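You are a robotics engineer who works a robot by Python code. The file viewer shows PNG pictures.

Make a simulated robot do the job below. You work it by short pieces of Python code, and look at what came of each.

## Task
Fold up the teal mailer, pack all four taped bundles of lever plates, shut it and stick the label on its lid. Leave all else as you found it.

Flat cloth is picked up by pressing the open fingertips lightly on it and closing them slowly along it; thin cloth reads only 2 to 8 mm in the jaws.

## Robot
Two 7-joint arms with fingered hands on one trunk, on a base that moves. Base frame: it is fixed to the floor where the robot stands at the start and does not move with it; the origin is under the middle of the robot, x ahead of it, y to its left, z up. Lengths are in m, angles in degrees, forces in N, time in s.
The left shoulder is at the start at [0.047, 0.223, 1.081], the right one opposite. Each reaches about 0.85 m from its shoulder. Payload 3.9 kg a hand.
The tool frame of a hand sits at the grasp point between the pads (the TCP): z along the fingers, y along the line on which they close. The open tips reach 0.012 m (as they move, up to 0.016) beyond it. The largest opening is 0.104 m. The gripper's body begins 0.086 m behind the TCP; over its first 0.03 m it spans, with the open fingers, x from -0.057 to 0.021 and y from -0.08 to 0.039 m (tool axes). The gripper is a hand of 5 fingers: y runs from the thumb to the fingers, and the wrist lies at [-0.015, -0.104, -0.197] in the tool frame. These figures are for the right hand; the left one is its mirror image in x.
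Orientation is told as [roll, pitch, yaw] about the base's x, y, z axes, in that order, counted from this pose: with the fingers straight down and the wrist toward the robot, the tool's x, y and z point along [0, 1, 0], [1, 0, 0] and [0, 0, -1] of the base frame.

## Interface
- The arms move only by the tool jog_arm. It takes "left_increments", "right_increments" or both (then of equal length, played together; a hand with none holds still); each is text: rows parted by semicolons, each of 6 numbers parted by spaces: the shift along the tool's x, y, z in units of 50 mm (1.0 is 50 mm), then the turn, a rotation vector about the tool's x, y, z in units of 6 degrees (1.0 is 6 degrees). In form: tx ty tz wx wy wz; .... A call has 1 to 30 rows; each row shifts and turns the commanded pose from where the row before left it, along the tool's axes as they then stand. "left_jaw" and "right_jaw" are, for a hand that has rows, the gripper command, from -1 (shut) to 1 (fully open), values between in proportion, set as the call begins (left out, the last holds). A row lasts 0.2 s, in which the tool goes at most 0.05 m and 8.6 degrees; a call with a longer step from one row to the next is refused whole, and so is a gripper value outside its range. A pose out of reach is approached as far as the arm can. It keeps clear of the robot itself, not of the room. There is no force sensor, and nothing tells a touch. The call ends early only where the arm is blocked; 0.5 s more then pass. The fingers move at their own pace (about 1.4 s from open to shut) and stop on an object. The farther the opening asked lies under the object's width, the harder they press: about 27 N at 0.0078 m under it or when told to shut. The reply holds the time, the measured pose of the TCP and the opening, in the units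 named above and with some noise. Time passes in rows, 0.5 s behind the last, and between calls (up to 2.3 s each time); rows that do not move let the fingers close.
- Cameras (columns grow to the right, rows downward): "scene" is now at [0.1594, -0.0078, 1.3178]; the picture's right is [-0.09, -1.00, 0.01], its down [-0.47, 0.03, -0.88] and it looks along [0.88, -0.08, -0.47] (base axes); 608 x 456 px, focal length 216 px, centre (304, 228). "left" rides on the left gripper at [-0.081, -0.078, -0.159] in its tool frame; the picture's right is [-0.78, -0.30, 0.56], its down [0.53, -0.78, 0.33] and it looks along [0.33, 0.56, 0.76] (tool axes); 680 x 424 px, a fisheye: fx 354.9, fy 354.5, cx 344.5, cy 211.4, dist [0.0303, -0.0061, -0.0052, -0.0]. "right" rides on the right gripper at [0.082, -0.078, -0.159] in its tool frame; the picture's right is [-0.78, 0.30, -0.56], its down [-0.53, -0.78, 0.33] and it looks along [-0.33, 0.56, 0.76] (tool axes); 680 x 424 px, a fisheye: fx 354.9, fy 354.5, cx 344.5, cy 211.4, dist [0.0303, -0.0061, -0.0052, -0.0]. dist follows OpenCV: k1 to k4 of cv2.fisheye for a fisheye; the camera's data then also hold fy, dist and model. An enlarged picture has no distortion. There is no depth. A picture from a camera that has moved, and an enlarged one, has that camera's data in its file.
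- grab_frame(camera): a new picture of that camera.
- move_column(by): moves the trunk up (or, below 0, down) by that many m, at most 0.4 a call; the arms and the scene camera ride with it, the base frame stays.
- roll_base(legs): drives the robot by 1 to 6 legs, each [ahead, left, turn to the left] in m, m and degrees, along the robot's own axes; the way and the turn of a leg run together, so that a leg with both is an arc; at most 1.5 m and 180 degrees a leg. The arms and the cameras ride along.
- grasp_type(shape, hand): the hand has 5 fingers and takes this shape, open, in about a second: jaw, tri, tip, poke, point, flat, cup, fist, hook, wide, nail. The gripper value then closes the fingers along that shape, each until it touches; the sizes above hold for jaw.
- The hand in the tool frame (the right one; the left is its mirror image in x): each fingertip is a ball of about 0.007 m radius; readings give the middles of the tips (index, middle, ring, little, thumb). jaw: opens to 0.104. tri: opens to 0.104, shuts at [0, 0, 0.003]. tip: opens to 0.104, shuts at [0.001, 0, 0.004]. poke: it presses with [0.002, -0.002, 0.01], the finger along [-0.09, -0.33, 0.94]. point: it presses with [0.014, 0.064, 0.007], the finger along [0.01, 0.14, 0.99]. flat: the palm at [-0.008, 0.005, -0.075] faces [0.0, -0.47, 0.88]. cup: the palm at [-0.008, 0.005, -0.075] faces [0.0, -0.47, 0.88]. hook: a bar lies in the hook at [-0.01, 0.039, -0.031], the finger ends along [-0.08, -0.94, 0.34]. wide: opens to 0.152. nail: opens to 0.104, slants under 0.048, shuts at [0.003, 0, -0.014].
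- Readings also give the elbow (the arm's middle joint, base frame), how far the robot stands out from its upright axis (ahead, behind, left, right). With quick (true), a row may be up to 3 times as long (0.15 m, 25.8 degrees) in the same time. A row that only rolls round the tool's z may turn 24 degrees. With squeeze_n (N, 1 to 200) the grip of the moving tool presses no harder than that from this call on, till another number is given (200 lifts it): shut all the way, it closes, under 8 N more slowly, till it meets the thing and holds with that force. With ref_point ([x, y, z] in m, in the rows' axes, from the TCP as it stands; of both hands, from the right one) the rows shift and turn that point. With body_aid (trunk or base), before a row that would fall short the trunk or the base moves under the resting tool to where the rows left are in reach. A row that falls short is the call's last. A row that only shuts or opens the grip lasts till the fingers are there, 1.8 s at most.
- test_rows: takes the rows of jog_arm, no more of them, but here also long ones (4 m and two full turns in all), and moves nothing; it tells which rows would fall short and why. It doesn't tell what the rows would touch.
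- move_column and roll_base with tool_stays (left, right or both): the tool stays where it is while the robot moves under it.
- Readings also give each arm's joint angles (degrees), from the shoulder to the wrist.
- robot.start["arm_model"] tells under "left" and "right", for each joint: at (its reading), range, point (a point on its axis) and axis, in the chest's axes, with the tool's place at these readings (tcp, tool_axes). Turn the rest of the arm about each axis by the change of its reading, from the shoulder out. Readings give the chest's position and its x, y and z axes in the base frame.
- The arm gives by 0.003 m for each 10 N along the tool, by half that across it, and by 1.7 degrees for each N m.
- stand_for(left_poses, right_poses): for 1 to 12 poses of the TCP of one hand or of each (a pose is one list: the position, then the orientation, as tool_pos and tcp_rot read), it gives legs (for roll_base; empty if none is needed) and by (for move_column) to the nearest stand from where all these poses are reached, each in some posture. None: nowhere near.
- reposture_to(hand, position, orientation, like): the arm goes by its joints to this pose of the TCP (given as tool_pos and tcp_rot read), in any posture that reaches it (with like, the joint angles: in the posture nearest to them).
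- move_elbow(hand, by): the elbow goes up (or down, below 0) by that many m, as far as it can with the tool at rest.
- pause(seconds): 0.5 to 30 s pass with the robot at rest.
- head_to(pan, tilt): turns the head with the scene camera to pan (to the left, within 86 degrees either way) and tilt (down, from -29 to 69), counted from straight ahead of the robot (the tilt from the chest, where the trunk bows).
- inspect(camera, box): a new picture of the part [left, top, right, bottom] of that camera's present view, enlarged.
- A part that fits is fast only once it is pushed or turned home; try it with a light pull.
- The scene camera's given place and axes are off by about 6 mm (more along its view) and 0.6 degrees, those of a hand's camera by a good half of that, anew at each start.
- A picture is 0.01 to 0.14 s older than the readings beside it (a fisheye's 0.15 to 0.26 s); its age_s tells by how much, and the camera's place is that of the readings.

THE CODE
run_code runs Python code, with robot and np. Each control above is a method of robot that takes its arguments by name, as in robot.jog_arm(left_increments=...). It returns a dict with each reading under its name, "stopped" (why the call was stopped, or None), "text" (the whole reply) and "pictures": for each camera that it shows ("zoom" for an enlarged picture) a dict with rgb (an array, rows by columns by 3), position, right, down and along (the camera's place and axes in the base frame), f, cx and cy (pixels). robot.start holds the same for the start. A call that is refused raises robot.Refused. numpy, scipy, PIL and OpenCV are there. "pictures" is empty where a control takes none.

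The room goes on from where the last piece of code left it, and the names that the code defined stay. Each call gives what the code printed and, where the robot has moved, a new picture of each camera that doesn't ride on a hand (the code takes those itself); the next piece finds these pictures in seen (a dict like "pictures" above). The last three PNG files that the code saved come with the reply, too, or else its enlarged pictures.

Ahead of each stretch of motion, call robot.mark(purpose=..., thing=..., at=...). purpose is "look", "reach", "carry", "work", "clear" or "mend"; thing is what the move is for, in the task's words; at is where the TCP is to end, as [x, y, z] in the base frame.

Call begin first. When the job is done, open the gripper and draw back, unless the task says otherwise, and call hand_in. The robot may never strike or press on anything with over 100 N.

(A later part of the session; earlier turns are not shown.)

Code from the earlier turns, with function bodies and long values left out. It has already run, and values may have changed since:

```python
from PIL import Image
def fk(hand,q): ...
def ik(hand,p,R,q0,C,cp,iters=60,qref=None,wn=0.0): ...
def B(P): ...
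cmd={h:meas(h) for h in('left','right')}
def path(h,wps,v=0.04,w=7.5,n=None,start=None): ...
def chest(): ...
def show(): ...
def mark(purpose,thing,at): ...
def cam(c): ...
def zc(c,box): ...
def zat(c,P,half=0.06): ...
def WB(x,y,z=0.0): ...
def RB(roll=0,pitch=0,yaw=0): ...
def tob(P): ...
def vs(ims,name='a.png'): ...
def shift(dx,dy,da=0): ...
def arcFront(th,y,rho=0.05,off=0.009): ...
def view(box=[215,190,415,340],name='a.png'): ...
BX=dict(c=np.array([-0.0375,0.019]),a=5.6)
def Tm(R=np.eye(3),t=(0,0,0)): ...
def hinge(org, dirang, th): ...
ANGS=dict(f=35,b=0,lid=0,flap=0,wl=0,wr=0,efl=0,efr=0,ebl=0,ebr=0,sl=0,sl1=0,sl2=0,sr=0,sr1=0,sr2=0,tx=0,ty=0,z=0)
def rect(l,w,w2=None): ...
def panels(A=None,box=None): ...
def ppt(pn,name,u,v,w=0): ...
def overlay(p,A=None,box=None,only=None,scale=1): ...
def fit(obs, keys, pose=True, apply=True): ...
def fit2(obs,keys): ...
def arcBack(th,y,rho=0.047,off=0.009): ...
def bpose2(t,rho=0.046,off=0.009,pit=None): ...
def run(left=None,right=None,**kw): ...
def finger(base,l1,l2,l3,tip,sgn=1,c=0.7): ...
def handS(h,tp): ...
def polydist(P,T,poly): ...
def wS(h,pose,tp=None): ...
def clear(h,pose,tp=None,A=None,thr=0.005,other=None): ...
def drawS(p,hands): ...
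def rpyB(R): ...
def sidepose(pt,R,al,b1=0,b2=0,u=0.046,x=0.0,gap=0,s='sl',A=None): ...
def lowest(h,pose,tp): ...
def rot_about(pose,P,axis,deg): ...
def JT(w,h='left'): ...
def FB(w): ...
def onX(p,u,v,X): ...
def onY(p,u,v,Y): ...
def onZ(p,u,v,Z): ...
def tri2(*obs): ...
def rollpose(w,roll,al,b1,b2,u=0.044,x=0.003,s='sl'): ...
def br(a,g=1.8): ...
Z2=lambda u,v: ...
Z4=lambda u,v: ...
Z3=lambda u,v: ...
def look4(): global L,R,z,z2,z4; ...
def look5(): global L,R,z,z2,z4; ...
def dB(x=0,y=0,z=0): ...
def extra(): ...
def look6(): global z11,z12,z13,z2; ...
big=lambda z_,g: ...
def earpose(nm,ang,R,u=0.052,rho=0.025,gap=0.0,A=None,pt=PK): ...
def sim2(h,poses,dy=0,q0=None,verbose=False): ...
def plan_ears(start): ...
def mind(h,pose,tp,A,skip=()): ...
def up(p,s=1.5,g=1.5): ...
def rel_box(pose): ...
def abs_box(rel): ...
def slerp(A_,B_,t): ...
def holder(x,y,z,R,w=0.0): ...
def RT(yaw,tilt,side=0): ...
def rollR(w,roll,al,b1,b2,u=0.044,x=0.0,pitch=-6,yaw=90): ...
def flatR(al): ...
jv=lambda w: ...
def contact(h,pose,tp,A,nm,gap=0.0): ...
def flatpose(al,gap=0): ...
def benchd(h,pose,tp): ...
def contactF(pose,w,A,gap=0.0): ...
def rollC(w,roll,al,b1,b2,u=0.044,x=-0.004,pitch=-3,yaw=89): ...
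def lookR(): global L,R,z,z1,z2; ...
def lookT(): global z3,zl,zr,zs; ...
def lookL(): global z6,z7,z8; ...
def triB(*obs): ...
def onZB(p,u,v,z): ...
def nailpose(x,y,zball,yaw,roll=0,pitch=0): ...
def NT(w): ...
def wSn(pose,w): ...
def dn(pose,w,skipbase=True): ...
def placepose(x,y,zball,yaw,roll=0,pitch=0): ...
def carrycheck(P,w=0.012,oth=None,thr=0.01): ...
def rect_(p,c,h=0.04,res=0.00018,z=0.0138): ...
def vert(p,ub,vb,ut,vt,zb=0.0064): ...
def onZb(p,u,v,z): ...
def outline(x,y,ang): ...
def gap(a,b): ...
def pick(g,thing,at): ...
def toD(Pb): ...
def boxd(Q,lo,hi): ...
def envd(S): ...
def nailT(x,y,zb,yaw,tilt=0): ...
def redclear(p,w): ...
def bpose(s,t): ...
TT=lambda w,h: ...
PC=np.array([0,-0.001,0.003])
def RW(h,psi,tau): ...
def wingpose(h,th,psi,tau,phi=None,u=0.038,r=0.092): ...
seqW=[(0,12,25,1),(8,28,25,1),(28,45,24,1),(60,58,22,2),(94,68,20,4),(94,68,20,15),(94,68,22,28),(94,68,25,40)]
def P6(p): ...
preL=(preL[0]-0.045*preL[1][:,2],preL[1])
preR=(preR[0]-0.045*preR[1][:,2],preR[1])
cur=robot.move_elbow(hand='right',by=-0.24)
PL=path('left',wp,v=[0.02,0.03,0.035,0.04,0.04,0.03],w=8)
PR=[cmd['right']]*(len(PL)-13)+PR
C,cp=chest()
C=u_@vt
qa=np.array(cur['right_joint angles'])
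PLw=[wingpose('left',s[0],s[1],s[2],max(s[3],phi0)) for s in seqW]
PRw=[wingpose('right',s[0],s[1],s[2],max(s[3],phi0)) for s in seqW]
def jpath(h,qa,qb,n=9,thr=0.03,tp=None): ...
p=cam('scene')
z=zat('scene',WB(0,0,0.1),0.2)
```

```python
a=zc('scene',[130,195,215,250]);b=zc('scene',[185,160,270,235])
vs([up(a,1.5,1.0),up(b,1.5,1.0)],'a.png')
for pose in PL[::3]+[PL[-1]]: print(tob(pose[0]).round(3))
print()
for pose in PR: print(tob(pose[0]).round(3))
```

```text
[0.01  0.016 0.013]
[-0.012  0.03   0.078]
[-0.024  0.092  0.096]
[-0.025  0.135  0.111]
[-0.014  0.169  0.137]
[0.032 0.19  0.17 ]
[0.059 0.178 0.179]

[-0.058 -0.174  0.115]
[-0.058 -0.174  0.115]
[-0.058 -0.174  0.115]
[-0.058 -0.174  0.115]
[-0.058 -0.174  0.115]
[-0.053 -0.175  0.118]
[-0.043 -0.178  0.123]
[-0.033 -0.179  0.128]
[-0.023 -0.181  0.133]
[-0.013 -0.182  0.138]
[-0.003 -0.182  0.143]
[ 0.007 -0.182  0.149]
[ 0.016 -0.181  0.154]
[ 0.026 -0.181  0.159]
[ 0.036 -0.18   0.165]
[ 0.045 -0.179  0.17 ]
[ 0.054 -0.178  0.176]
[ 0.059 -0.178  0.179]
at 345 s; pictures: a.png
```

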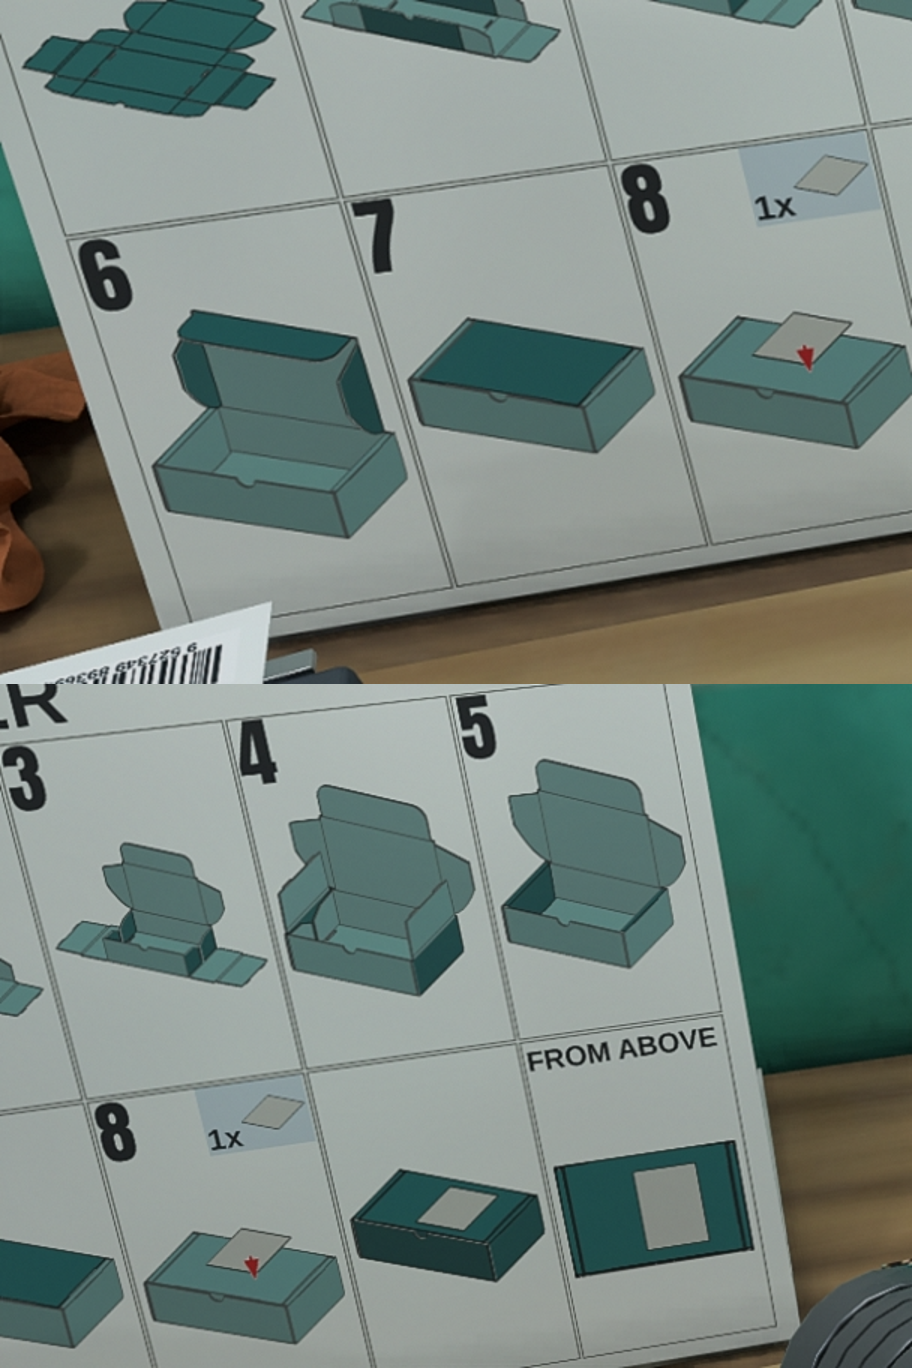

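```python
mark('clear','red bundle / teal mailer',PL[-1][0])
run(left=PL)
show()
z=zat('scene',WB(0,0,0.1),0.2);Image.fromarray(overlay(z)).save('z.png')
z2=zat('scene',WB(0,0,0.03),0.1);Image.fromarray(up(z2,1.5,1.6)).save('z2.png')
```

```text
left B [0.0239 0.2747 0.1797] err mm [-0.6  0.6  0.9] deg 0.3 w 0.0234 q [33.5, 24.5, -26.2, 98.8, 63.1, -49.5, 49.6] elb [-0.3   0.62  0.14]
right B [-0.1973 -0.0269  0.115 ] err mm [-1.6 -2.4  0. ] deg 0.2 w 0.0221 q [102.7, 96.2, -121.7, 128.7, 90.7, -25.3, -16.3] elb [-0.57 -0.26  0.37]
left B [0.0239 0.2747 0.1797] err mm [-0.6  0.6  0.9] deg 0.3 w 0.0234 q [33.5, 24.5, -26.2, 98.8, 63.1, -49.5, 49.6] elb [-0.3   0.62  0.14]
right B [-0.1973 -0.0269  0.115 ] err mm [-1.6 -2.4  0. ] deg 0.2 w 0.0221 q [102.7, 96.2, -121.7, 128.7, 90.7, -25.3, -16.3] elb [-0.57 -0.26  0.37]
at 349 s; pictures: scene, z.png, z2.png
```

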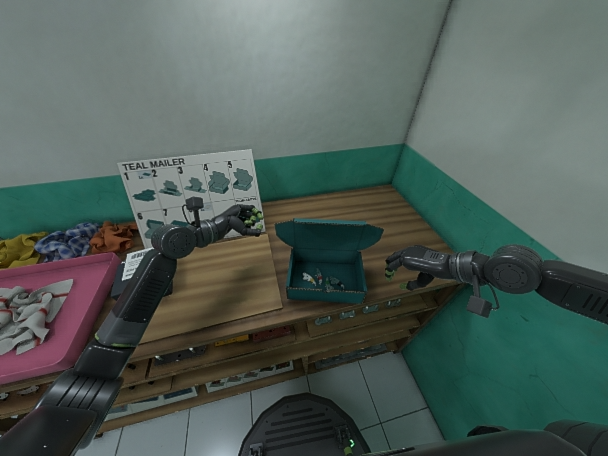

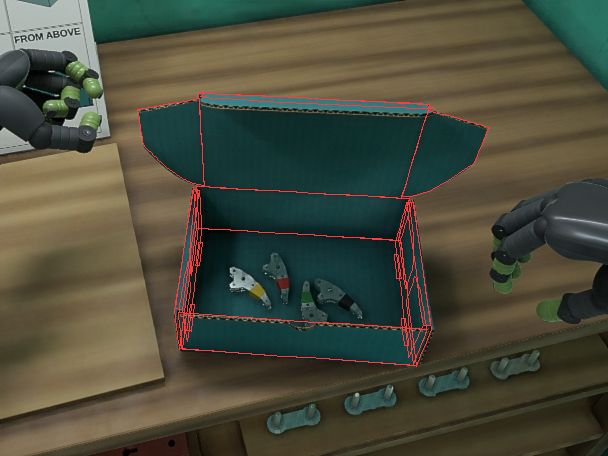

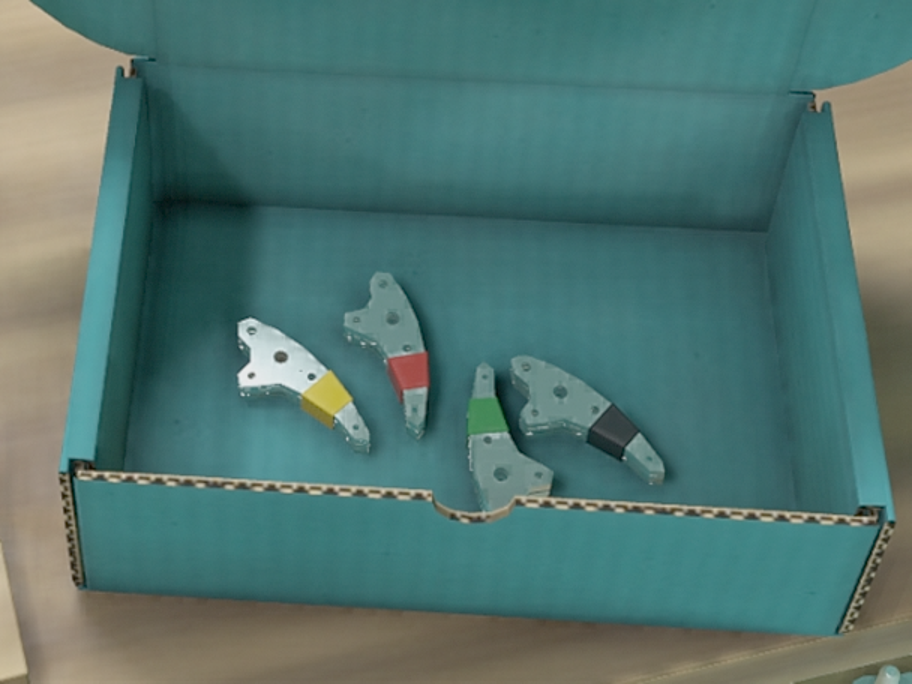

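```python
C,cp=chest();u_,_,vt_=np.linalg.svd(C);C=u_@vt_
qa=np.array(cur['right_joint angles'],float)
PN=panels()
LS=wS('left',cmd['left'])
def mindist(h,pose,tp=None,A=None):
    P,r,N=wS(h,pose,tp);m=1
    for k,(T,poly) in panels({**ANGS,**(A or {})}).items():
        if k.startswith('slot'):continue
        m=min(m,(polydist(P,T,poly)-r).min())
    return m
def evalj(qa,qb,n=13):
    m=1;ey=1;dev=0;zmin=1;L=0;pp=None
    for t in np.linspace(0,1,n):
        tt,T,P_,A_=fk('right',qa+(qb-qa)*t);pose=(C@tt+cp,C@T)
        m=min(m,mindist('right',pose));ey=min(ey,B(C@P_[3]+cp)[1]);zmin=min(zmin,B(pose[0])[2])
        if pp is not None:L+=np.linalg.norm(pose[0]-pp)
        pp=pose[0]
    return m,ey,zmin,L
res=[]
for x in(-0.08,-0.04,0.0,0.04):
  for y in(-0.19,-0.23,-0.27):
    for z in(0.15,0.19):
      for f in(0.3,0.7,1.0):
        R_=slerp(cmd['right'][1],preR[1],f)
        for qr in([-9,51,14,115,76,-38,52],[-20,70,10,125,80,-40,30]):
            q,e,el=ik('right',WB(x,y,z),R_,qr,C,cp)
            if e>0.002 or B(el)[1]<-0.25:continue
            m,ey,zm,L=evalj(qa,q)
            res.append((m,ey,zm,L,x,y,z,f,q.round(),B(el).round(2)))
res.sort(key=lambda r:-r[0])
for r in res[:25]:print(np.round(r[:4],3),r[4:])
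```

```text
[ 0.04  -0.261  0.116  0.43 ] (-0.08, -0.19, 0.15, 1.0, array([-44.,  39.,  34., 133.,  85., -32.,  37.]), array([-0.71, -0.13,  0.2 ]))
[ 0.039 -0.261  0.116  0.437] (-0.08, -0.19, 0.15, 1.0, array([-43.,  38.,  34., 133.,  85., -34.,  37.]), array([-0.71, -0.13,  0.19]))
[ 0.037 -0.262  0.116  0.434] (-0.08, -0.19, 0.19, 1.0, array([-43.,  40.,  41., 137.,  84., -37.,  46.]), array([-0.7 , -0.14,  0.2 ]))
[ 0.037 -0.261  0.116  0.439] (-0.08, -0.19, 0.19, 1.0, array([-42.,  39.,  41., 137.,  83., -39.,  46.]), array([-0.7 , -0.14,  0.19]))
[ 0.035 -0.262  0.116  0.348] (-0.08, -0.19, 0.15, 0.7, array([-43.,  48.,  37., 131.,  93., -38.,  15.]), array([-0.68, -0.17,  0.22]))
[ 0.034 -0.262  0.116  0.25 ] (-0.08, -0.19, 0.15, 0.3, array([-40.,  59.,  38., 131.,  93., -45.,  -6.]), array([-0.64, -0.21,  0.25]))
[ 0.034 -0.262  0.116  0.259] (-0.08, -0.19, 0.19, 0.3, array([-38.,  60.,  44., 133.,  95., -51.,  -1.]), array([-0.63, -0.21,  0.25]))
[ 0.032 -0.262  0.116  0.272] (-0.08, -0.19, 0.19, 0.3, array([-33.,  57.,  42., 133.,  93., -56.,  -0.]), array([-0.63, -0.21,  0.23]))
[ 0.032 -0.262  0.116  0.355] (-0.08, -0.19, 0.19, 0.7, array([-42.,  49.,  43., 134.,  93., -43.,  22.]), array([-0.67, -0.18,  0.22]))
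[ 0.031 -0.262  0.116  0.27 ] (-0.08, -0.19, 0.15, 0.3, array([-35.,  54.,  36., 131.,  91., -51.,  -6.]), array([-0.64, -0.2 ,  0.23]))
[ 0.031 -0.262  0.116  0.36 ] (-0.08, -0.19, 0.15, 0.7, array([-40.,  45.,  36., 131.,  92., -41.,  15.]), array([-0.68, -0.16,  0.21]))
[ 0.031 -0.262  0.116  0.36 ] (-0.08, -0.19, 0.19, 0.7, array([-40.,  47.,  43., 134.,  92., -45.,  22.]), array([-0.67, -0.17,  0.21]))
[ 0.03  -0.261  0.116  0.451] (-0.08, -0.23, 0.15, 1.0, array([-46.,  38.,  41., 128.,  98., -37.,  26.]), array([-0.71, -0.13,  0.2 ]))
[ 0.028 -0.261  0.116  0.455] (-0.08, -0.23, 0.19, 1.0, array([-45.,  39.,  47., 132.,  96., -41.,  34.]), array([-0.71, -0.13,  0.2 ]))
[ 0.027 -0.261  0.116  0.461] (-0.08, -0.23, 0.19, 1.0, array([-44.,  38.,  47., 132.,  95., -43.,  35.]), array([-0.71, -0.13,  0.2 ]))
[ 0.027 -0.262  0.116  0.292] (-0.08, -0.23, 0.19, 0.3, array([-40.,  56.,  50., 128., 102., -57., -10.]), array([-0.65, -0.2 ,  0.24]))
[ 0.026 -0.261  0.116  0.459] (-0.08, -0.23, 0.15, 1.0, array([-44.,  36.,  41., 128.,  97., -39.,  26.]), array([-0.71, -0.12,  0.19]))
[ 0.025 -0.262  0.116  0.193] (-0.04, -0.19, 0.15, 0.3, array([-31.,  65.,  29., 124.,  95., -43.,  -6.]), array([-0.6 , -0.23,  0.26]))
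[ 0.025 -0.262  0.116  0.304] (-0.08, -0.23, 0.19, 0.3, array([-34.,  53.,  48., 128., 100., -62.,  -9.]), array([-0.64, -0.19,  0.22]))
[ 0.024 -0.262  0.116  0.286] (-0.08, -0.23, 0.15, 0.3, array([-41.,  54.,  44., 126., 101., -52., -16.]), array([-0.66, -0.2 ,  0.24]))
[ 0.023 -0.262  0.116  0.38 ] (-0.08, -0.23, 0.19, 0.7, array([-43.,  46.,  49., 129., 102., -48.,  12.]), array([-0.69, -0.17,  0.22]))
[ 0.023 -0.262  0.116  0.387] (-0.08, -0.23, 0.19, 0.7, array([-40.,  45.,  49., 129., 101., -51.,  13.]), array([-0.68, -0.16,  0.21]))
[ 0.022 -0.262  0.116  0.304] (-0.08, -0.23, 0.15, 0.3, array([-36.,  51.,  42., 126.,  98., -58., -15.]), array([-0.65, -0.18,  0.22]))
[ 0.022 -0.262  0.116  0.376] (-0.04, -0.19, 0.15, 1.0, array([-37.,  46.,  29., 128.,  83., -31.,  42.]), array([-0.67, -0.16,  0.2 ]))
[ 0.021 -0.262  0.116  0.373] (-0.08, -0.23, 0.15, 0.7, array([-44.,  45.,  43., 126., 103., -44.,   5.]), array([-0.69, -0.16,  0.22]))
at 349 s; pictures: none, as the robot has not moved
```

```python
R_=slerp(cmd['right'][1],preR[1],0.35);tg=(WB(-0.068,-0.188,0.15),R_)
q,e,el=ik('right',tg[0],tg[1],[-30,60,30,128,93,-45,-4],C,cp);print(q.round(),e,B(el).round(2),evalj(qa,q,21))
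jpath('right',qa,q,9,0.03)
mark('reach','right wing of the mailer lid',preR[0])
pp=P6(tg)
r=robot.reposture_to(hand='right',position=pp[:3],orientation=pp[3:],like=[float(v) for v in q]);cur=r
print(r['stopped'],extra());cmd['right']=tg;show()
z=zat('scene',WB(0,-0.03,0.1),0.2);Image.fromarray(overlay(z)).save('z.png')
```

```text
[-35.  57.  34. 129.  92. -47.  -3.] 1.346736005213715e-05 [-0.63 -0.2   0.23] (np.float64(0.025185205158674433), np.float64(-0.2616372825845153), np.float64(0.1161804856479638), np.float64(0.2559165746535812))
   [-0.06  -0.177  0.116] elb [-0.57 -0.26  0.37] []
   [-0.058 -0.157  0.125] elb [-0.54 -0.26  0.38] []
   [-0.061 -0.125  0.132] elb [-0.51 -0.26  0.37] []
   [-0.068 -0.092  0.14 ] elb [-0.49 -0.26  0.34] []
   [-0.073 -0.068  0.149] elb [-0.49 -0.25  0.31] ['flap-palm 26', 'flap-l1 27']
   [-0.074 -0.062  0.157] elb [-0.5  -0.24  0.28] ['flap-palm 25', 'flap-l1 26']
   [-0.069 -0.079  0.161] elb [-0.53 -0.23  0.25] []
   [-0.065 -0.122  0.158] elb [-0.58 -0.22  0.23] []
   [-0.068 -0.188  0.15 ] elb [-0.63 -0.2   0.23] []
None ['time_s: 354.2']
left B [0.0235 0.2756 0.1793] err mm [-1.   1.5  0.5] deg 0.3 w 0.0234 q [33.3, 24.5, -26.3, 98.5, 63.5, -48.9, 49.2] elb [-0.3   0.63  0.14]
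right B [-0.2101 -0.0325  0.1513] err mm [-0.8  2.1  1.3] deg 0.2 w 0.0221 q [-33.9, 55.0, 34.1, 129.1, 91.8, -48.4, -3.5] elb [-0.63 -0.2   0.23]
at 354 s; pictures: scene, z.png
```

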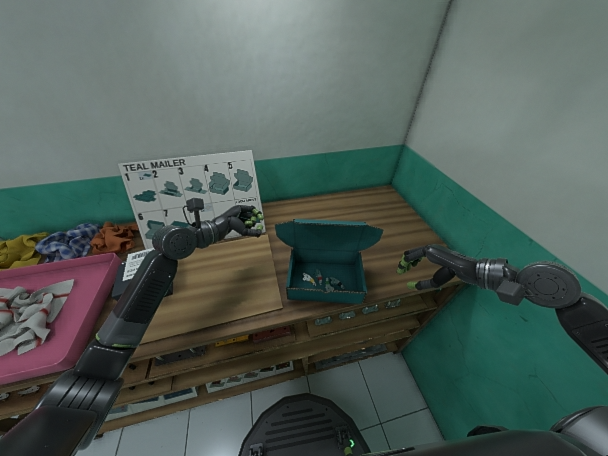

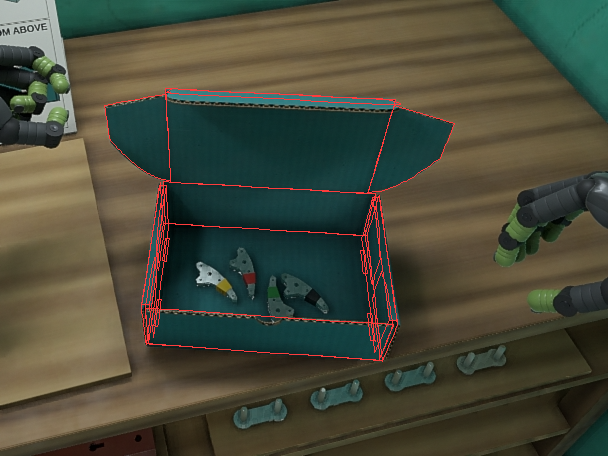

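```python
PR=path('right',[(WB(0.0,-0.192,0.168),slerp(cmd['right'][1],preR[1],0.6)),preR],v=0.03)
q=sim2('right',PR)
for p_ in PR: print(tob(p_[0]).round(3),clear('right',p_,TT(0.07,'right'),thr=0.012))
print(clear('left',cmd['left'],TT(0.104,'left'),thr=0.015),envd(wS('left',cmd['left'],TT(0.104,'left'))))
sim2('right',PRw,q0=q);sim2('left',PLw)
print(len(PLw),len(PRw))
```

```text
right n 9 end q [-12.  57.  11. 115.  78. -31.  54.] maxerr 0.0001 q4 115.0 128.0 q6min -48.0 elbow Y min -0.209 z min 0.209
[-0.062 -0.19   0.152] []
[-0.049 -0.192  0.156] []
[-0.035 -0.193  0.16 ] []
[-0.02  -0.193  0.163] []
[-0.005 -0.192  0.167] []
[ 0.012 -0.191  0.17 ] []
[ 0.03  -0.187  0.174] []
[ 0.049 -0.181  0.177] []
[ 0.059 -0.178  0.179] []
[] {'disp': (152, 'wrist'), 'bar': (202, 'wrist'), 'label': (204, 'wrist'), 'card': (129, 'i3')}
right n 8 end q [-20. -16. -10. 134. -53. -49. 106.] maxerr 0.0001 q4 115.0 136.0 q6min -57.0 elbow Y min -0.197 z min 0.058
left n 8 end q [ -7. -17. -35. 114. -57. -53. 109.] maxerr 0.0001 q4 96.0 115.0 q6min -55.0 elbow Y min 0.390 z min 0.068
8 8
at 354 s; pictures: none, as the robot has not moved
```

```python
mark('reach','wings of the mailer lid',preR[0])
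cur=robot.grasp_type(shape='tip',hand='right');cur=robot.grasp_type(shape='tip',hand='left')
run(left=[cmd['left']]*len(PR),right=PR,left_jaw=jv(0.04),right_jaw=jv(0.04),squeeze_n=200)
pl=cam('left');pr=cam('right')
vs([overlay({**pl,'rgb':br(pl['rgb'],1.4)},scale=1.5),overlay({**pr,'rgb':br(pr['rgb'],1.4)},scale=1.5)],'a.png')
z=zat('scene',WB(0.03,0,0.14),0.2);Image.fromarray(overlay(z,scale=1.5)).save('z.png')
print(cur['left_fingertips'],cur['right_fingertips'])
```

```text
left B [0.0239 0.2753 0.1786] err mm [-0.6  1.2 -0.2] deg 0.2 w 0.0413 q [33.2, 24.5, -26.3, 98.4, 63.5, -48.8, 49.1] elb [-0.3   0.63  0.14]
right B [-0.086  -0.0632  0.1784] err mm [-0.8  0.9 -0.4] deg 0.2 w 0.0403 q [-11.9, 56.3, 12.2, 115.4, 78.0, -31.8, 54.2] elb [-0.57 -0.2   0.21]
[[0.0002, 0.0273, 0.0041], [0.0093, -0.0042, -0.0479], [0.0248, -0.007, -0.0552], [0.0355, -0.0084, -0.0614], [-0.0003, -0.0283, 0.0039]] [[-0.0003, 0.027, 0.0044], [-0.0083, -0.0031, -0.0476], [-0.0236, -0.0069, -0.0556], [-0.0361, -0.0085, -0.0626], [-0.0004, -0.0281, 0.0029]]
at 359 s; pictures: scene, a.png, z.png
```

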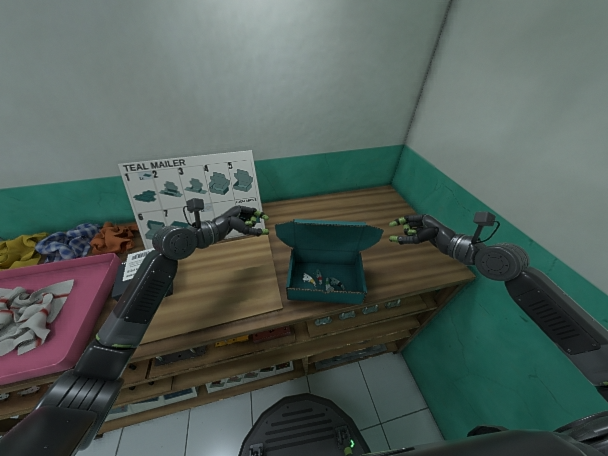

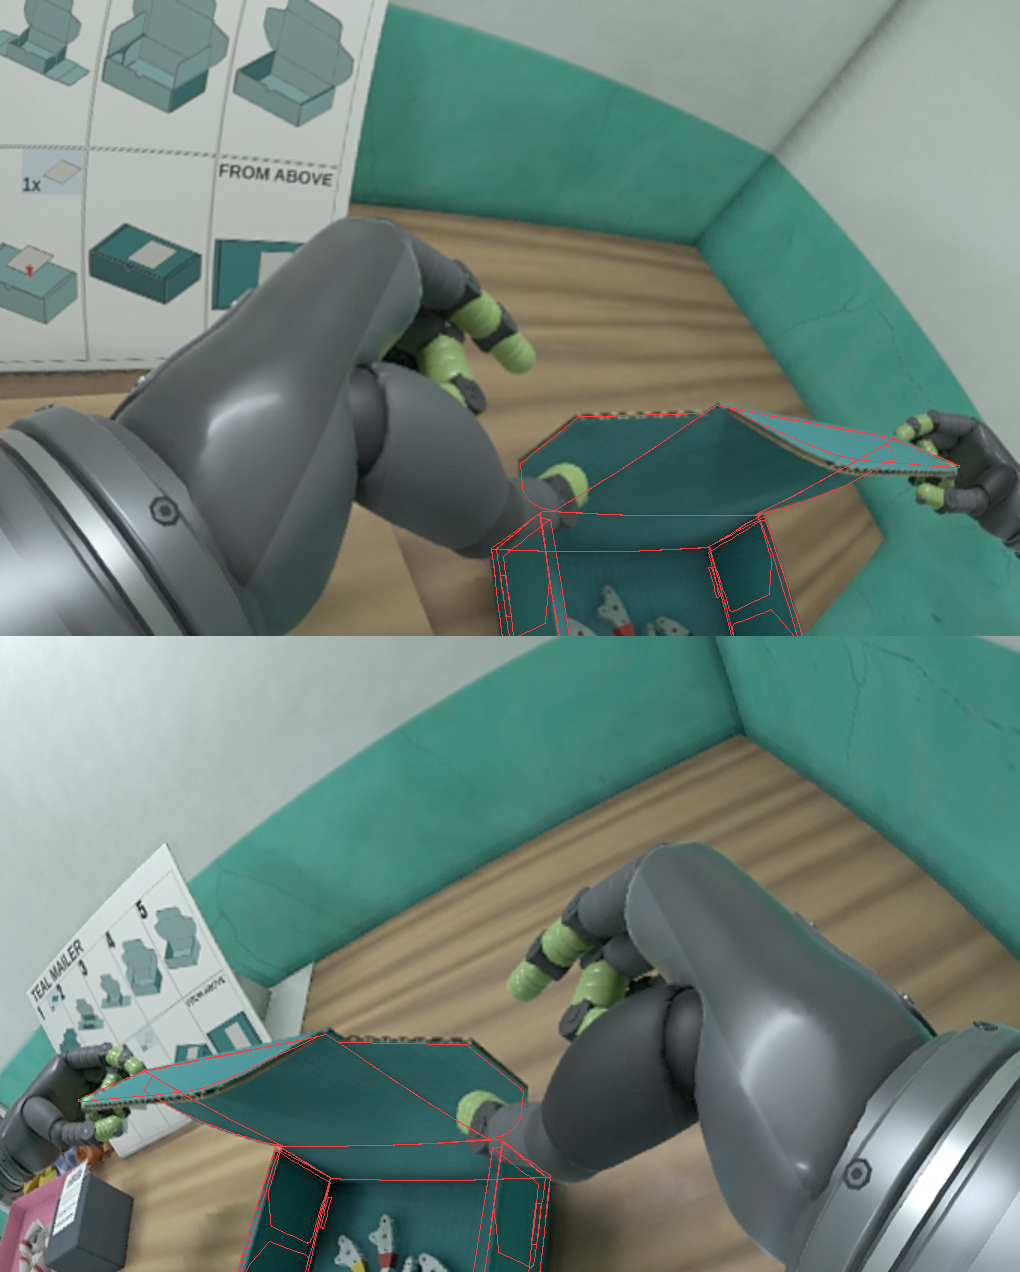

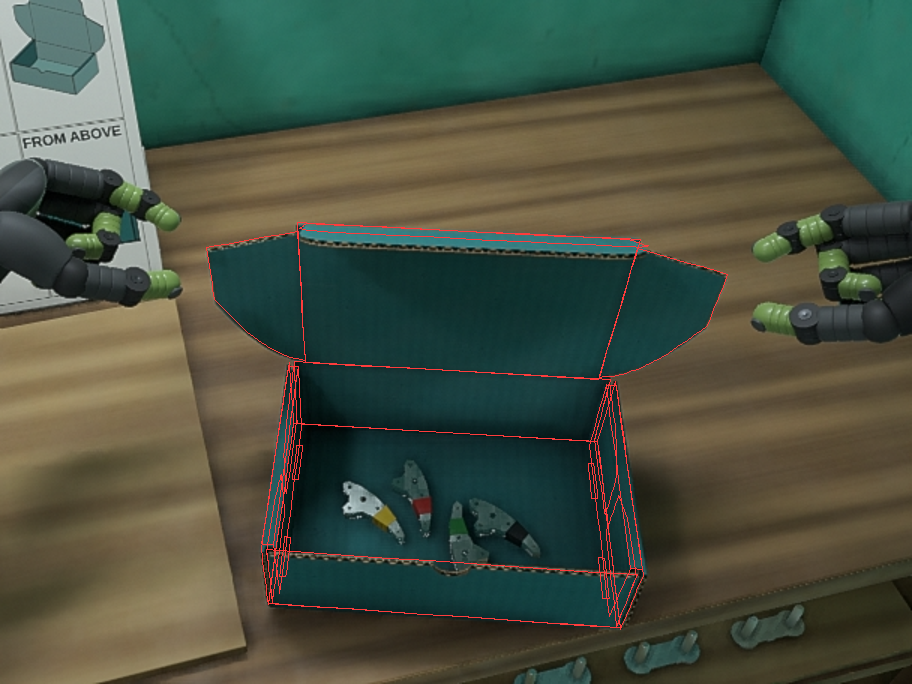

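```python
def interp_seq(seq,n):
    S=np.array(seq,float);out=[]
    for i in range(len(S)-1):
        m=n[i] if isinstance(n,(list,tuple)) else n
        for t in np.linspace(0,1,m+1)[1:]: out.append(S[i]*(1-t)+S[i+1]*t)
    return out
phi0=ANGS['b']+ANGS['lid']-90;print('phi0',phi0)
gL=wingpose('left',0,12,25,phi0);gR=wingpose('right',0,12,25,phi0)
print(tob(gL[0]),tob(gR[0]))
AL=path('left',[gL],v=0.015);AR=path('right',[gR],v=0.015)
for p_ in AL: print(clear('left',p_,TT(0.04,'left'),thr=0.008))
seq=[(0,12,25,phi0),(8,28,25,phi0),(28,45,24,phi0),(60,58,22,phi0),(94,68,20,phi0+1),(94,68,20,15),(94,68,22,28),(94,68,25,40),(94,68,27,50)]
for s_ in seq:
    A={'wl':s_[0],'wr':s_[0],'lid':s_[3]+90-ANGS['b']}
    pl_=wingpose('left',*s_);pr_=wingpose('right',*s_)
    print(s_,tob(pl_[0]).round(3),clear('left',pl_,TT(0.003,'left'),A,thr=0.008,other=wS('right',pr_,TT(0.003,'right'))))
S=interp_seq(seq,[3,3,3,3,2,2,2,2])
FL=[wingpose('left',*s_) for s_ in S];FR=[wingpose('right',*s_) for s_ in S]
sim2('left',AL+FL,verbose=True);sim2('right',AR+FR,verbose=True)
run(left=AL+FL,right=AR+FR,test=True)
```

```text
phi0 3.42168255914099
[0.0676 0.1379 0.1598] [ 0.0676 -0.1379  0.1598]
[]
[]
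[]
[]
[]
(0, 12, 25, np.float64(3.42168255914099)) [0.068 0.138 0.16 ] ['wl-t3 -1', 'wl-i3 -1']
(8, 28, 25, np.float64(3.42168255914099)) [0.061 0.138 0.159] ['wl-t3 -1', 'wl-i3 -1']
(28, 45, 24, np.float64(3.42168255914099)) [0.048 0.134 0.159] ['wl-t3 -1', 'wl-i3 -1']
(60, 58, 22, np.float64(3.42168255914099)) [0.032 0.119 0.158] ['wl-i3 -1', 'wl-t3 -1']
(94, 68, 20, np.float64(4.42168255914099)) [0.024 0.097 0.156] ['wl-t3 -2', 'wl-i3 -2']
(94, 68, 20, 15) [0.009 0.097 0.147] ['wl-t3 -2', 'wl-i3 -2']
(94, 68, 22, 28) [-0.007  0.097  0.131] ['wl-t2 -2', 'wl-t3 -2']
(94, 68, 25, 40) [-0.019  0.097  0.114] ['wl-t3 -2', 'wl-i3 -2']
(94, 68, 27, 50) [-0.025  0.097  0.098] ['flap-t1 2', 'wl-i3 -2', 'wl-t3 -2']
   [ 34.  24. -27.  97.  63. -49.  49.] 0.0001 [-0.3   0.62  0.14]
   [ 33.  22. -28.  97.  61. -48.  49.] 0.0 [-0.3   0.61  0.13]
   [ 33.  21. -28.  96.  60. -47.  50.] 0.0 [-0.3   0.6   0.13]
   [ 33.  20. -29.  96.  58. -47.  50.] 0.0 [-0.3   0.6   0.13]
   [ 33.  19. -30.  96.  58. -46.  51.] 0.0001 [-0.3   0.59  0.13]
   [ 30.  18. -29. 100.  47. -46.  59.] 0.0 [-0.31  0.59  0.12]
   [ 27.  16. -28. 103.  36. -48.  67.] 0.0 [-0.32  0.58  0.1 ]
   [ 24.  13. -26. 107.  26. -50.  72.] 0.0 [-0.34  0.56  0.09]
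   [ 21.   9. -25. 110.  16. -52.  77.] 0.0 [-0.36  0.54  0.08]
   [ 17.   4. -25. 112.   5. -54.  81.] 0.0 [-0.38  0.52  0.07]
   [ 14.  -0. -25. 114.  -5. -55.  84.] 0.0 [-0.4   0.49  0.07]
   [ 11.  -4. -25. 115. -13. -55.  87.] 0.0 [-0.42  0.47  0.06]
   [  8.  -9. -26. 115. -22. -54.  90.] 0.0 [-0.43  0.45  0.06]
   [  5. -13. -27. 115. -31. -53.  93.] 0.0 [-0.45  0.43  0.07]
   [  2. -16. -28. 114. -39. -52.  96.] 0.0 [-0.47  0.41  0.07]
   [  0. -20. -29. 113. -47. -50. 100.] 0.0 [-0.48  0.39  0.08]
   [  0. -20. -32. 111. -54. -52. 108.] 0.0 [-0.48  0.39  0.08]
   [ -1. -20. -33. 112. -55. -52. 109.] 0.0002 [-0.49  0.39  0.08]
   [ -3. -19. -33. 112. -56. -51. 110.] 0.0002 [-0.5   0.4   0.08]
   [ -4. -18. -34. 113. -56. -51. 110.] 0.0002 [-0.51  0.4   0.08]
   [ -6. -18. -34. 114. -56. -52. 110.] 0.0001 [-0.52  0.4   0.08]
   [ -7. -17. -35. 114. -57. -52. 109.] 0.0001 [-0.52  0.41  0.08]
   [ -7. -17. -35. 114. -57. -53. 109.] 0.0001 [-0.53  0.41  0.07]
   [ -8. -17. -35. 114. -57. -53. 109.] 0.0001 [-0.53  0.41  0.07]
   [ -9. -17. -35. 113. -57. -53. 109.] 0.0001 [-0.53  0.41  0.07]
left n 25 end q [ -9. -17. -35. 113. -57. -53. 109.] maxerr 0.0002 q4 96.0 115.0 q6min -55.0 elbow Y min 0.388 z min 0.065
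   [ -9.  56.  10. 115.  76. -32.  56.] 0.0 [-0.56 -0.2   0.2 ]
   [ -7.  55.   6. 115.  71. -32.  58.] 0.0 [-0.55 -0.2   0.19]
   [ -4.  53.   3. 115.  67. -32.  60.] 0.0 [-0.55 -0.19  0.18]
   [ -3.  52.   2. 115.  66. -33.  61.] 0.0 [-0.54 -0.19  0.18]
   [ -5.  47.   4. 119.  52. -36.  72.] 0.0001 [-0.55 -0.17  0.16]
   [ -6.  41.   6. 122.  41. -41.  78.] 0.0001 [-0.55 -0.15  0.14]
   [ -6.  35.   7. 125.  31. -45.  83.] 0.0 [-0.55 -0.12  0.11]
   [ -6.  28.   7. 129.  21. -50.  86.] 0.0 [-0.56 -0.09  0.09]
   [ -6.  22.   7. 131.  11. -53.  88.] 0.0 [-0.56 -0.05  0.08]
   [ -6.  15.   5. 133.   1. -56.  90.] 0.0 [-0.55 -0.02  0.07]
   [ -7.  10.   3. 135.  -7. -57.  92.] 0.0 [-0.56  0.01  0.06]
   [ -8.   4.   1. 136. -16. -57.  93.] 0.0 [-0.56  0.05  0.06]
   [ -8.  -2.  -1. 136. -25. -56.  95.] 0.0 [-0.56  0.08  0.06]
   [ -9.  -7.  -3. 135. -32. -55.  96.] 0.0 [-0.56  0.11  0.06]
   [ -9. -12.  -5. 134. -40. -53.  99.] 0.0 [-0.56  0.14  0.06]
   [-10. -17.  -6. 132. -48. -51. 102.] 0.0 [-0.56  0.17  0.07]
   [-12. -17.  -7. 133. -49. -50. 103.] 0.0002 [-0.57  0.17  0.07]
   [-14. -17.  -7. 133. -50. -48. 104.] 0.0 [-0.58  0.17  0.08]
   [-16. -17.  -8. 134. -51. -48. 105.] 0.0002 [-0.59  0.17  0.08]
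   [-18. -18.  -8. 134. -52. -48. 105.] 0.0002 [-0.6   0.18  0.08]
   [-19. -18.  -9. 134. -52. -48. 105.] 0.0001 [-0.6   0.18  0.08]
   [-20. -18.  -9. 134. -53. -48. 105.] 0.0001 [-0.61  0.18  0.09]
   [-21. -18.  -9. 133. -53. -48. 105.] 0.0001 [-0.61  0.18  0.09]
   [-22. -18.  -9. 133. -53. -48. 105.] 0.0001 [-0.62  0.18  0.09]
right n 24 end q [-22. -18.  -9. 133. -53. -48. 105.] maxerr 0.0002 q4 115.0 136.0 q6min -57.0 elbow Y min -0.204 z min 0.057
left n 25 end q [ -9. -17. -35. 113. -57. -53. 109.] maxerr 0.0002 q6min -55.0 elbow Y min 0.388 z min 0.065
right n 25 end q [-22. -18.  -9. 133. -53. -48. 105.] maxerr 0.0002 q6min -57.0 elbow Y min -0.204 z min 0.057
every row is in reach
left fingertips at the last pose, as now bent (base frame): [[0.627, 0.266, 0.898], [0.569, 0.258, 0.913], [0.555, 0.261, 0.902], [0.545, 0.265, 0.895], [0.604, 0.216, 0.898]]
right fingertips at the last pose, as now bent (base frame): [[0.617, 0.025, 0.898], [0.561, 0.037, 0.913], [0.545, 0.036, 0.904], [0.535, 0.033, 0.896], [0.598, 0.077, 0.899]]
at 359 s; pictures: scene
```

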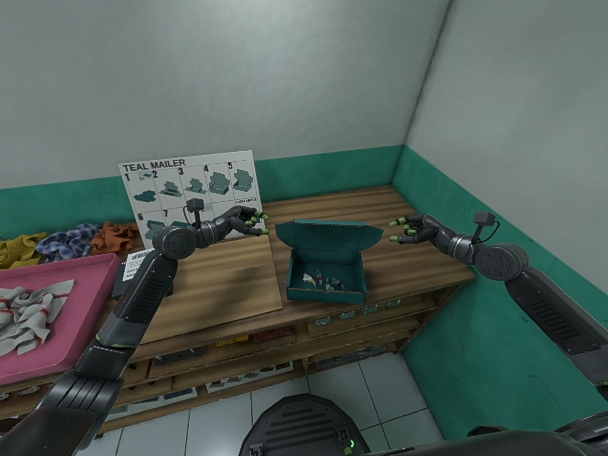

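```python
AL=path('left',[gL],n=5);AR=path('right',[gR],n=5)
mark('reach','wings of the mailer lid',gR[0])
run(left=AL,right=AR,left_jaw=jv(0.024),right_jaw=jv(0.024),quiet=True)
pl=cam('left');pr=cam('right')
def look(name='a.png',half=0.17,ctr=(0.0,0,0.12),ov=True,g=1.4,only=None):
    pl=cam('left');pr=cam('right');z=zat('scene',WB(*ctr),half)
    f=(lambda p,s:overlay({**p,'rgb':br(p['rgb'],g)},scale=s,only=only)) if ov else (lambda p,s:up(p,s,g))
    vs([f(pl,1.5),f(pr,1.5)],name);Image.fromarray(f(z,1.5)).save('z.png');return pl,pr,z
pl,pr,z=look();show()
```

```text
left B [0.0187 0.2327 0.1596] err mm [-1.6 -0.8 -0.2] deg 0.3 w 0.0261 q [32.6, 19.4, -29.5, 96.4, 57.2, -46.4, 50.8] elb [-0.3   0.6   0.13]
right B [-0.0649 -0.0288  0.1584] err mm [-0.1 -0.1 -1.4] deg 0.2 w 0.0219 q [-4.1, 51.2, 3.0, 115.0, 66.2, -32.6, 60.5] elb [-0.54 -0.19  0.18]
at 361 s; pictures: scene, a.png, z.png
```

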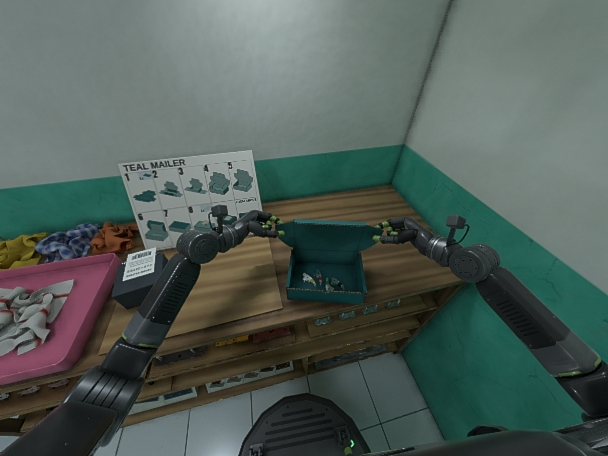

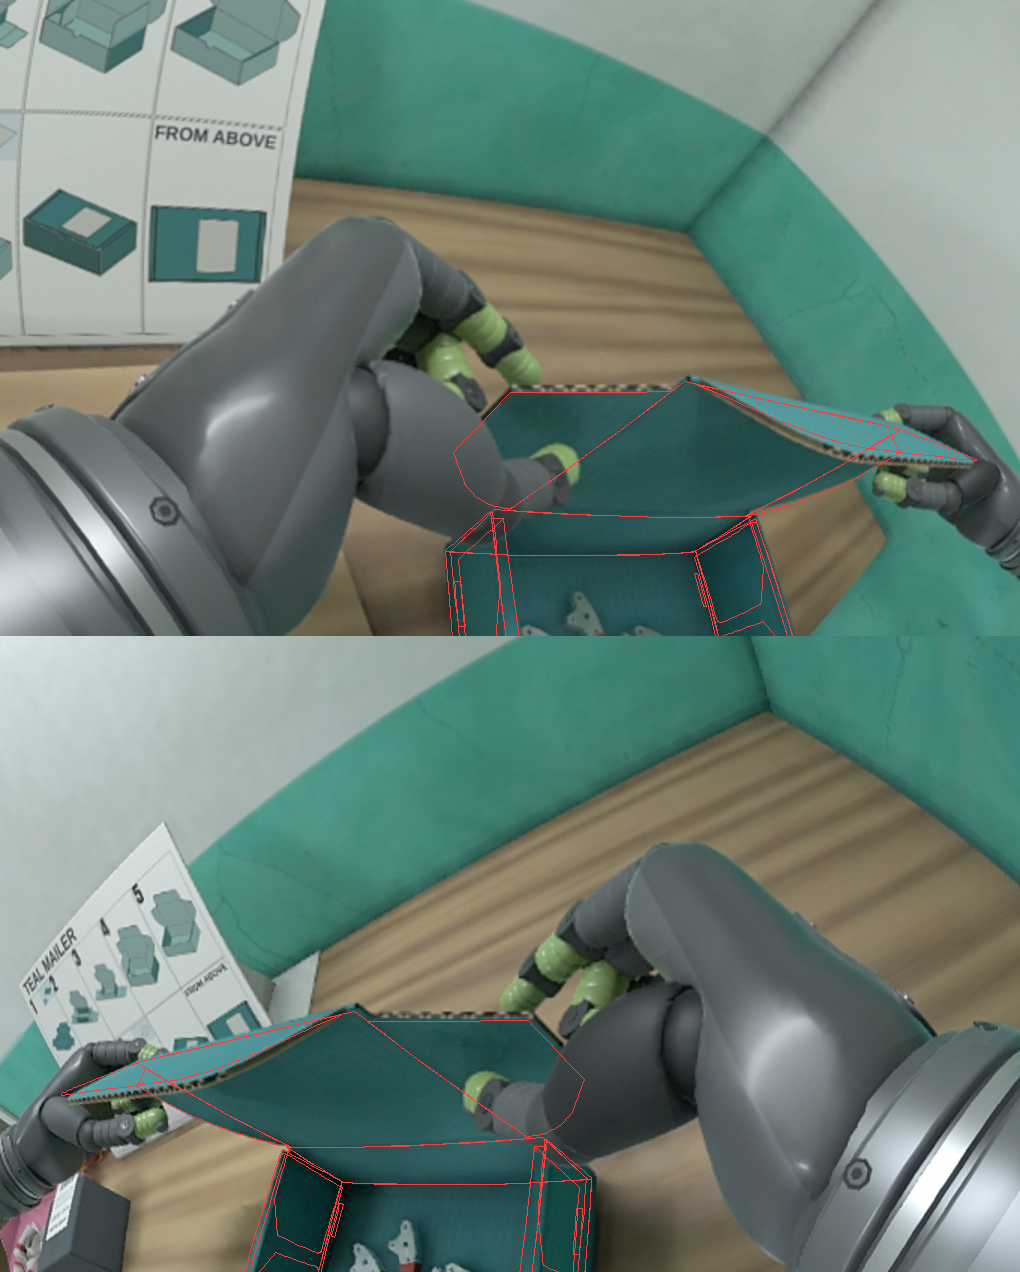

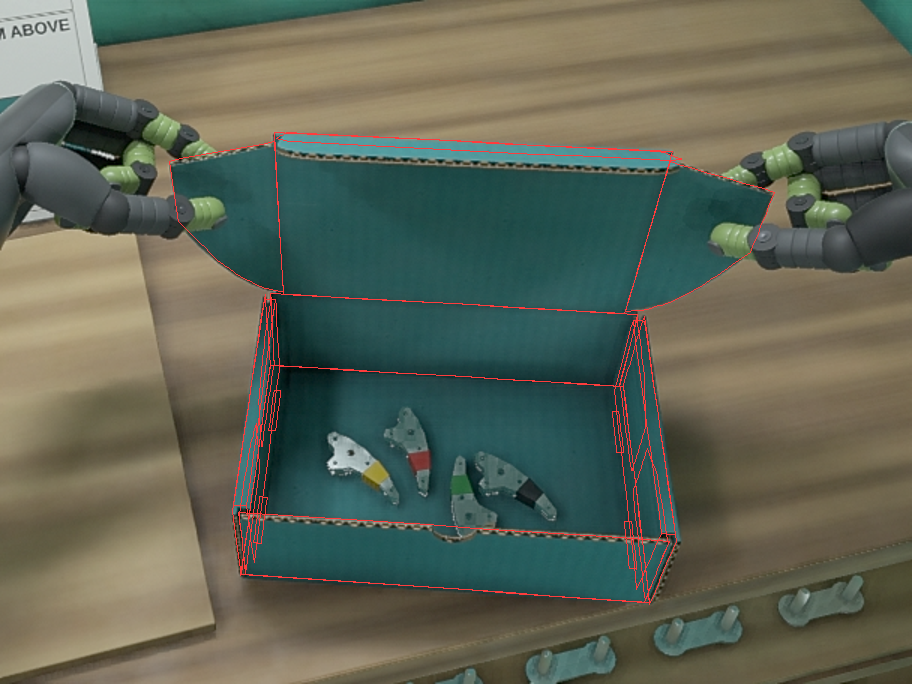

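```python
dX=dB(0.0015,0,0)
sh=lambda p,d:(p[0]+d,p[1])
mark('work','wings of the mailer lid',wingpose('right',94,68,20,phi0)[0])
run(left=[sh(gL,dX)]*3,right=[sh(gR,dX)]*3,left_jaw=-1,right_jaw=-1,squeeze_n=22,quiet=True)
print(cur['left_gripper_width'],cur['right_gripper_width'])
S=interp_seq([(0,12,25,phi0),(6,30,25,phi0),(30,47,24,phi0)],[3,4])
run(left=[sh(wingpose('left',*s_),dX) for s_ in S],right=[sh(wingpose('right',*s_),dX) for s_ in S],quiet=True)
ANGS.update(wl=30,wr=30)
pl,pr,z=look();show();print(extra())
```

```text
0.0064 0.0
left B [-0.0006  0.2349  0.1596] err mm [-1. -0.  1.] deg 0.2 w 0.0007 q [19.6, 9.2, -35.3, 114.3, -10.0, -57.8, 102.3] elb [-0.36  0.54  0.08]
right B [-0.0817 -0.0175  0.1584] err mm [ 0.1  0.7 -0.2] deg 0.2 w 0.0 q [-6.4, 11.7, 5.4, 133.7, -1.3, -56.3, 89.2] elb [-0.55  0.    0.07]
['time_s: 364.5']
at 365 s; pictures: scene, a.png, z.png
```

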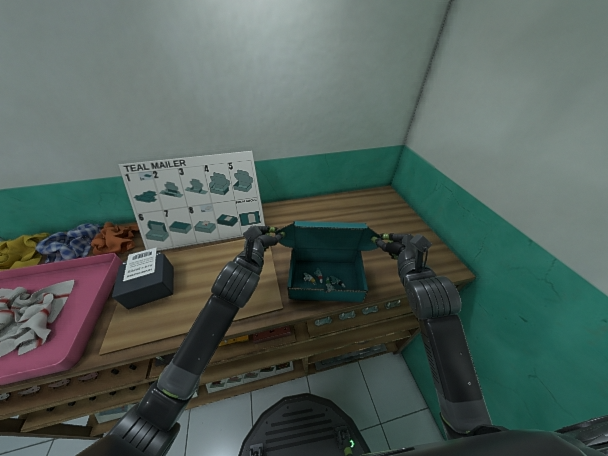

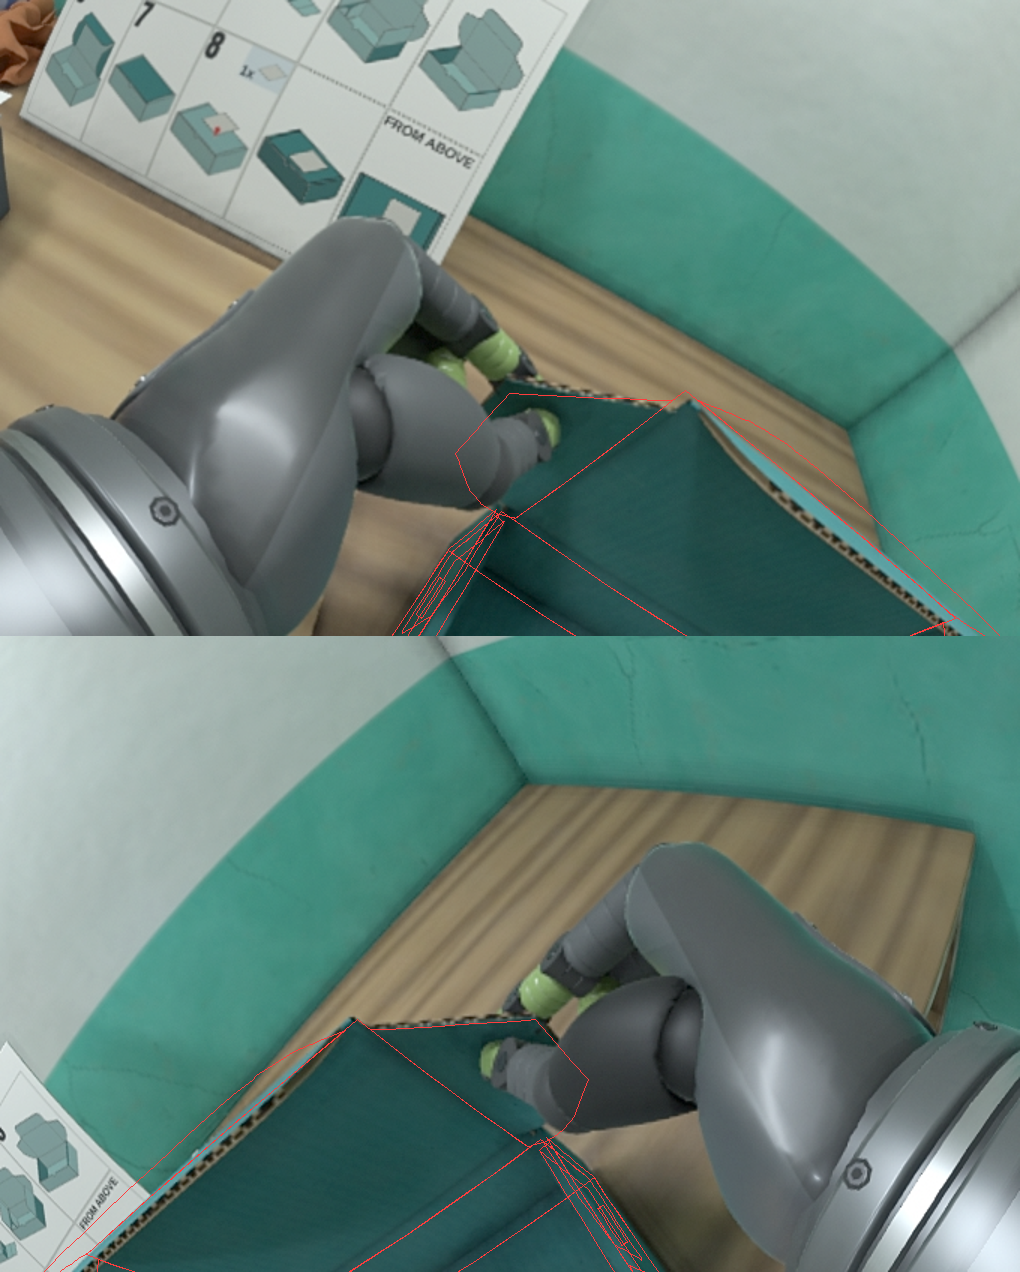

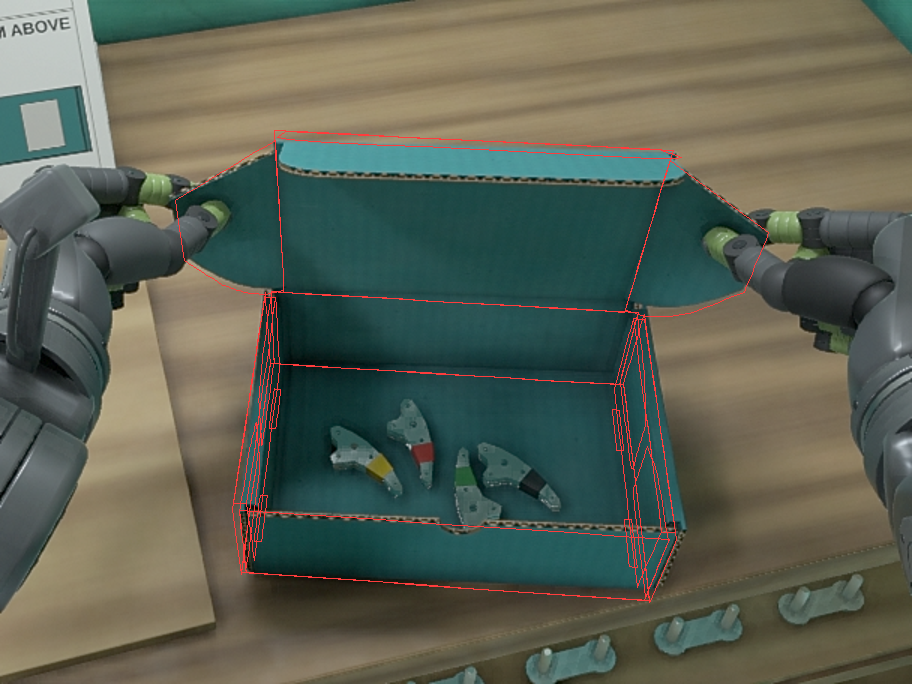

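```python
Image.fromarray(up(z,2,1.6)).save('z.png')
vs([up(pl,2,1.8)[400:,500:],up(pr,2,1.8)[400:,:1000]],'a.png')
print(cur['left_fingertips'],cur['right_fingertips'])
for h in('left','right'): print(h,[tob(p_).round(4) for p_ in (np.array(cur[h+'_fingertips'])[[0,4]]@cmd[h][1].T+cmd[h][0])])
```

```text
[[-0.0008, 0.0051, 0.0047], [0.0076, -0.0016, -0.0588], [0.0262, -0.003, -0.066], [0.0371, -0.0053, -0.0713], [0.0007, -0.005, 0.0025]] [[0.0019, 0.0054, 0.0039], [-0.0082, -0.0033, -0.0579], [-0.0249, -0.0035, -0.0651], [-0.0369, -0.0061, -0.0689], [-0.0008, -0.006, 0.0028]]
left [array([0.0551, 0.1336, 0.1574]), array([0.0463, 0.128 , 0.157 ])]
right [array([ 0.0551, -0.1341,  0.1588]), array([ 0.0458, -0.1271,  0.1567])]
at 365 s; pictures: z.png, a.png
```

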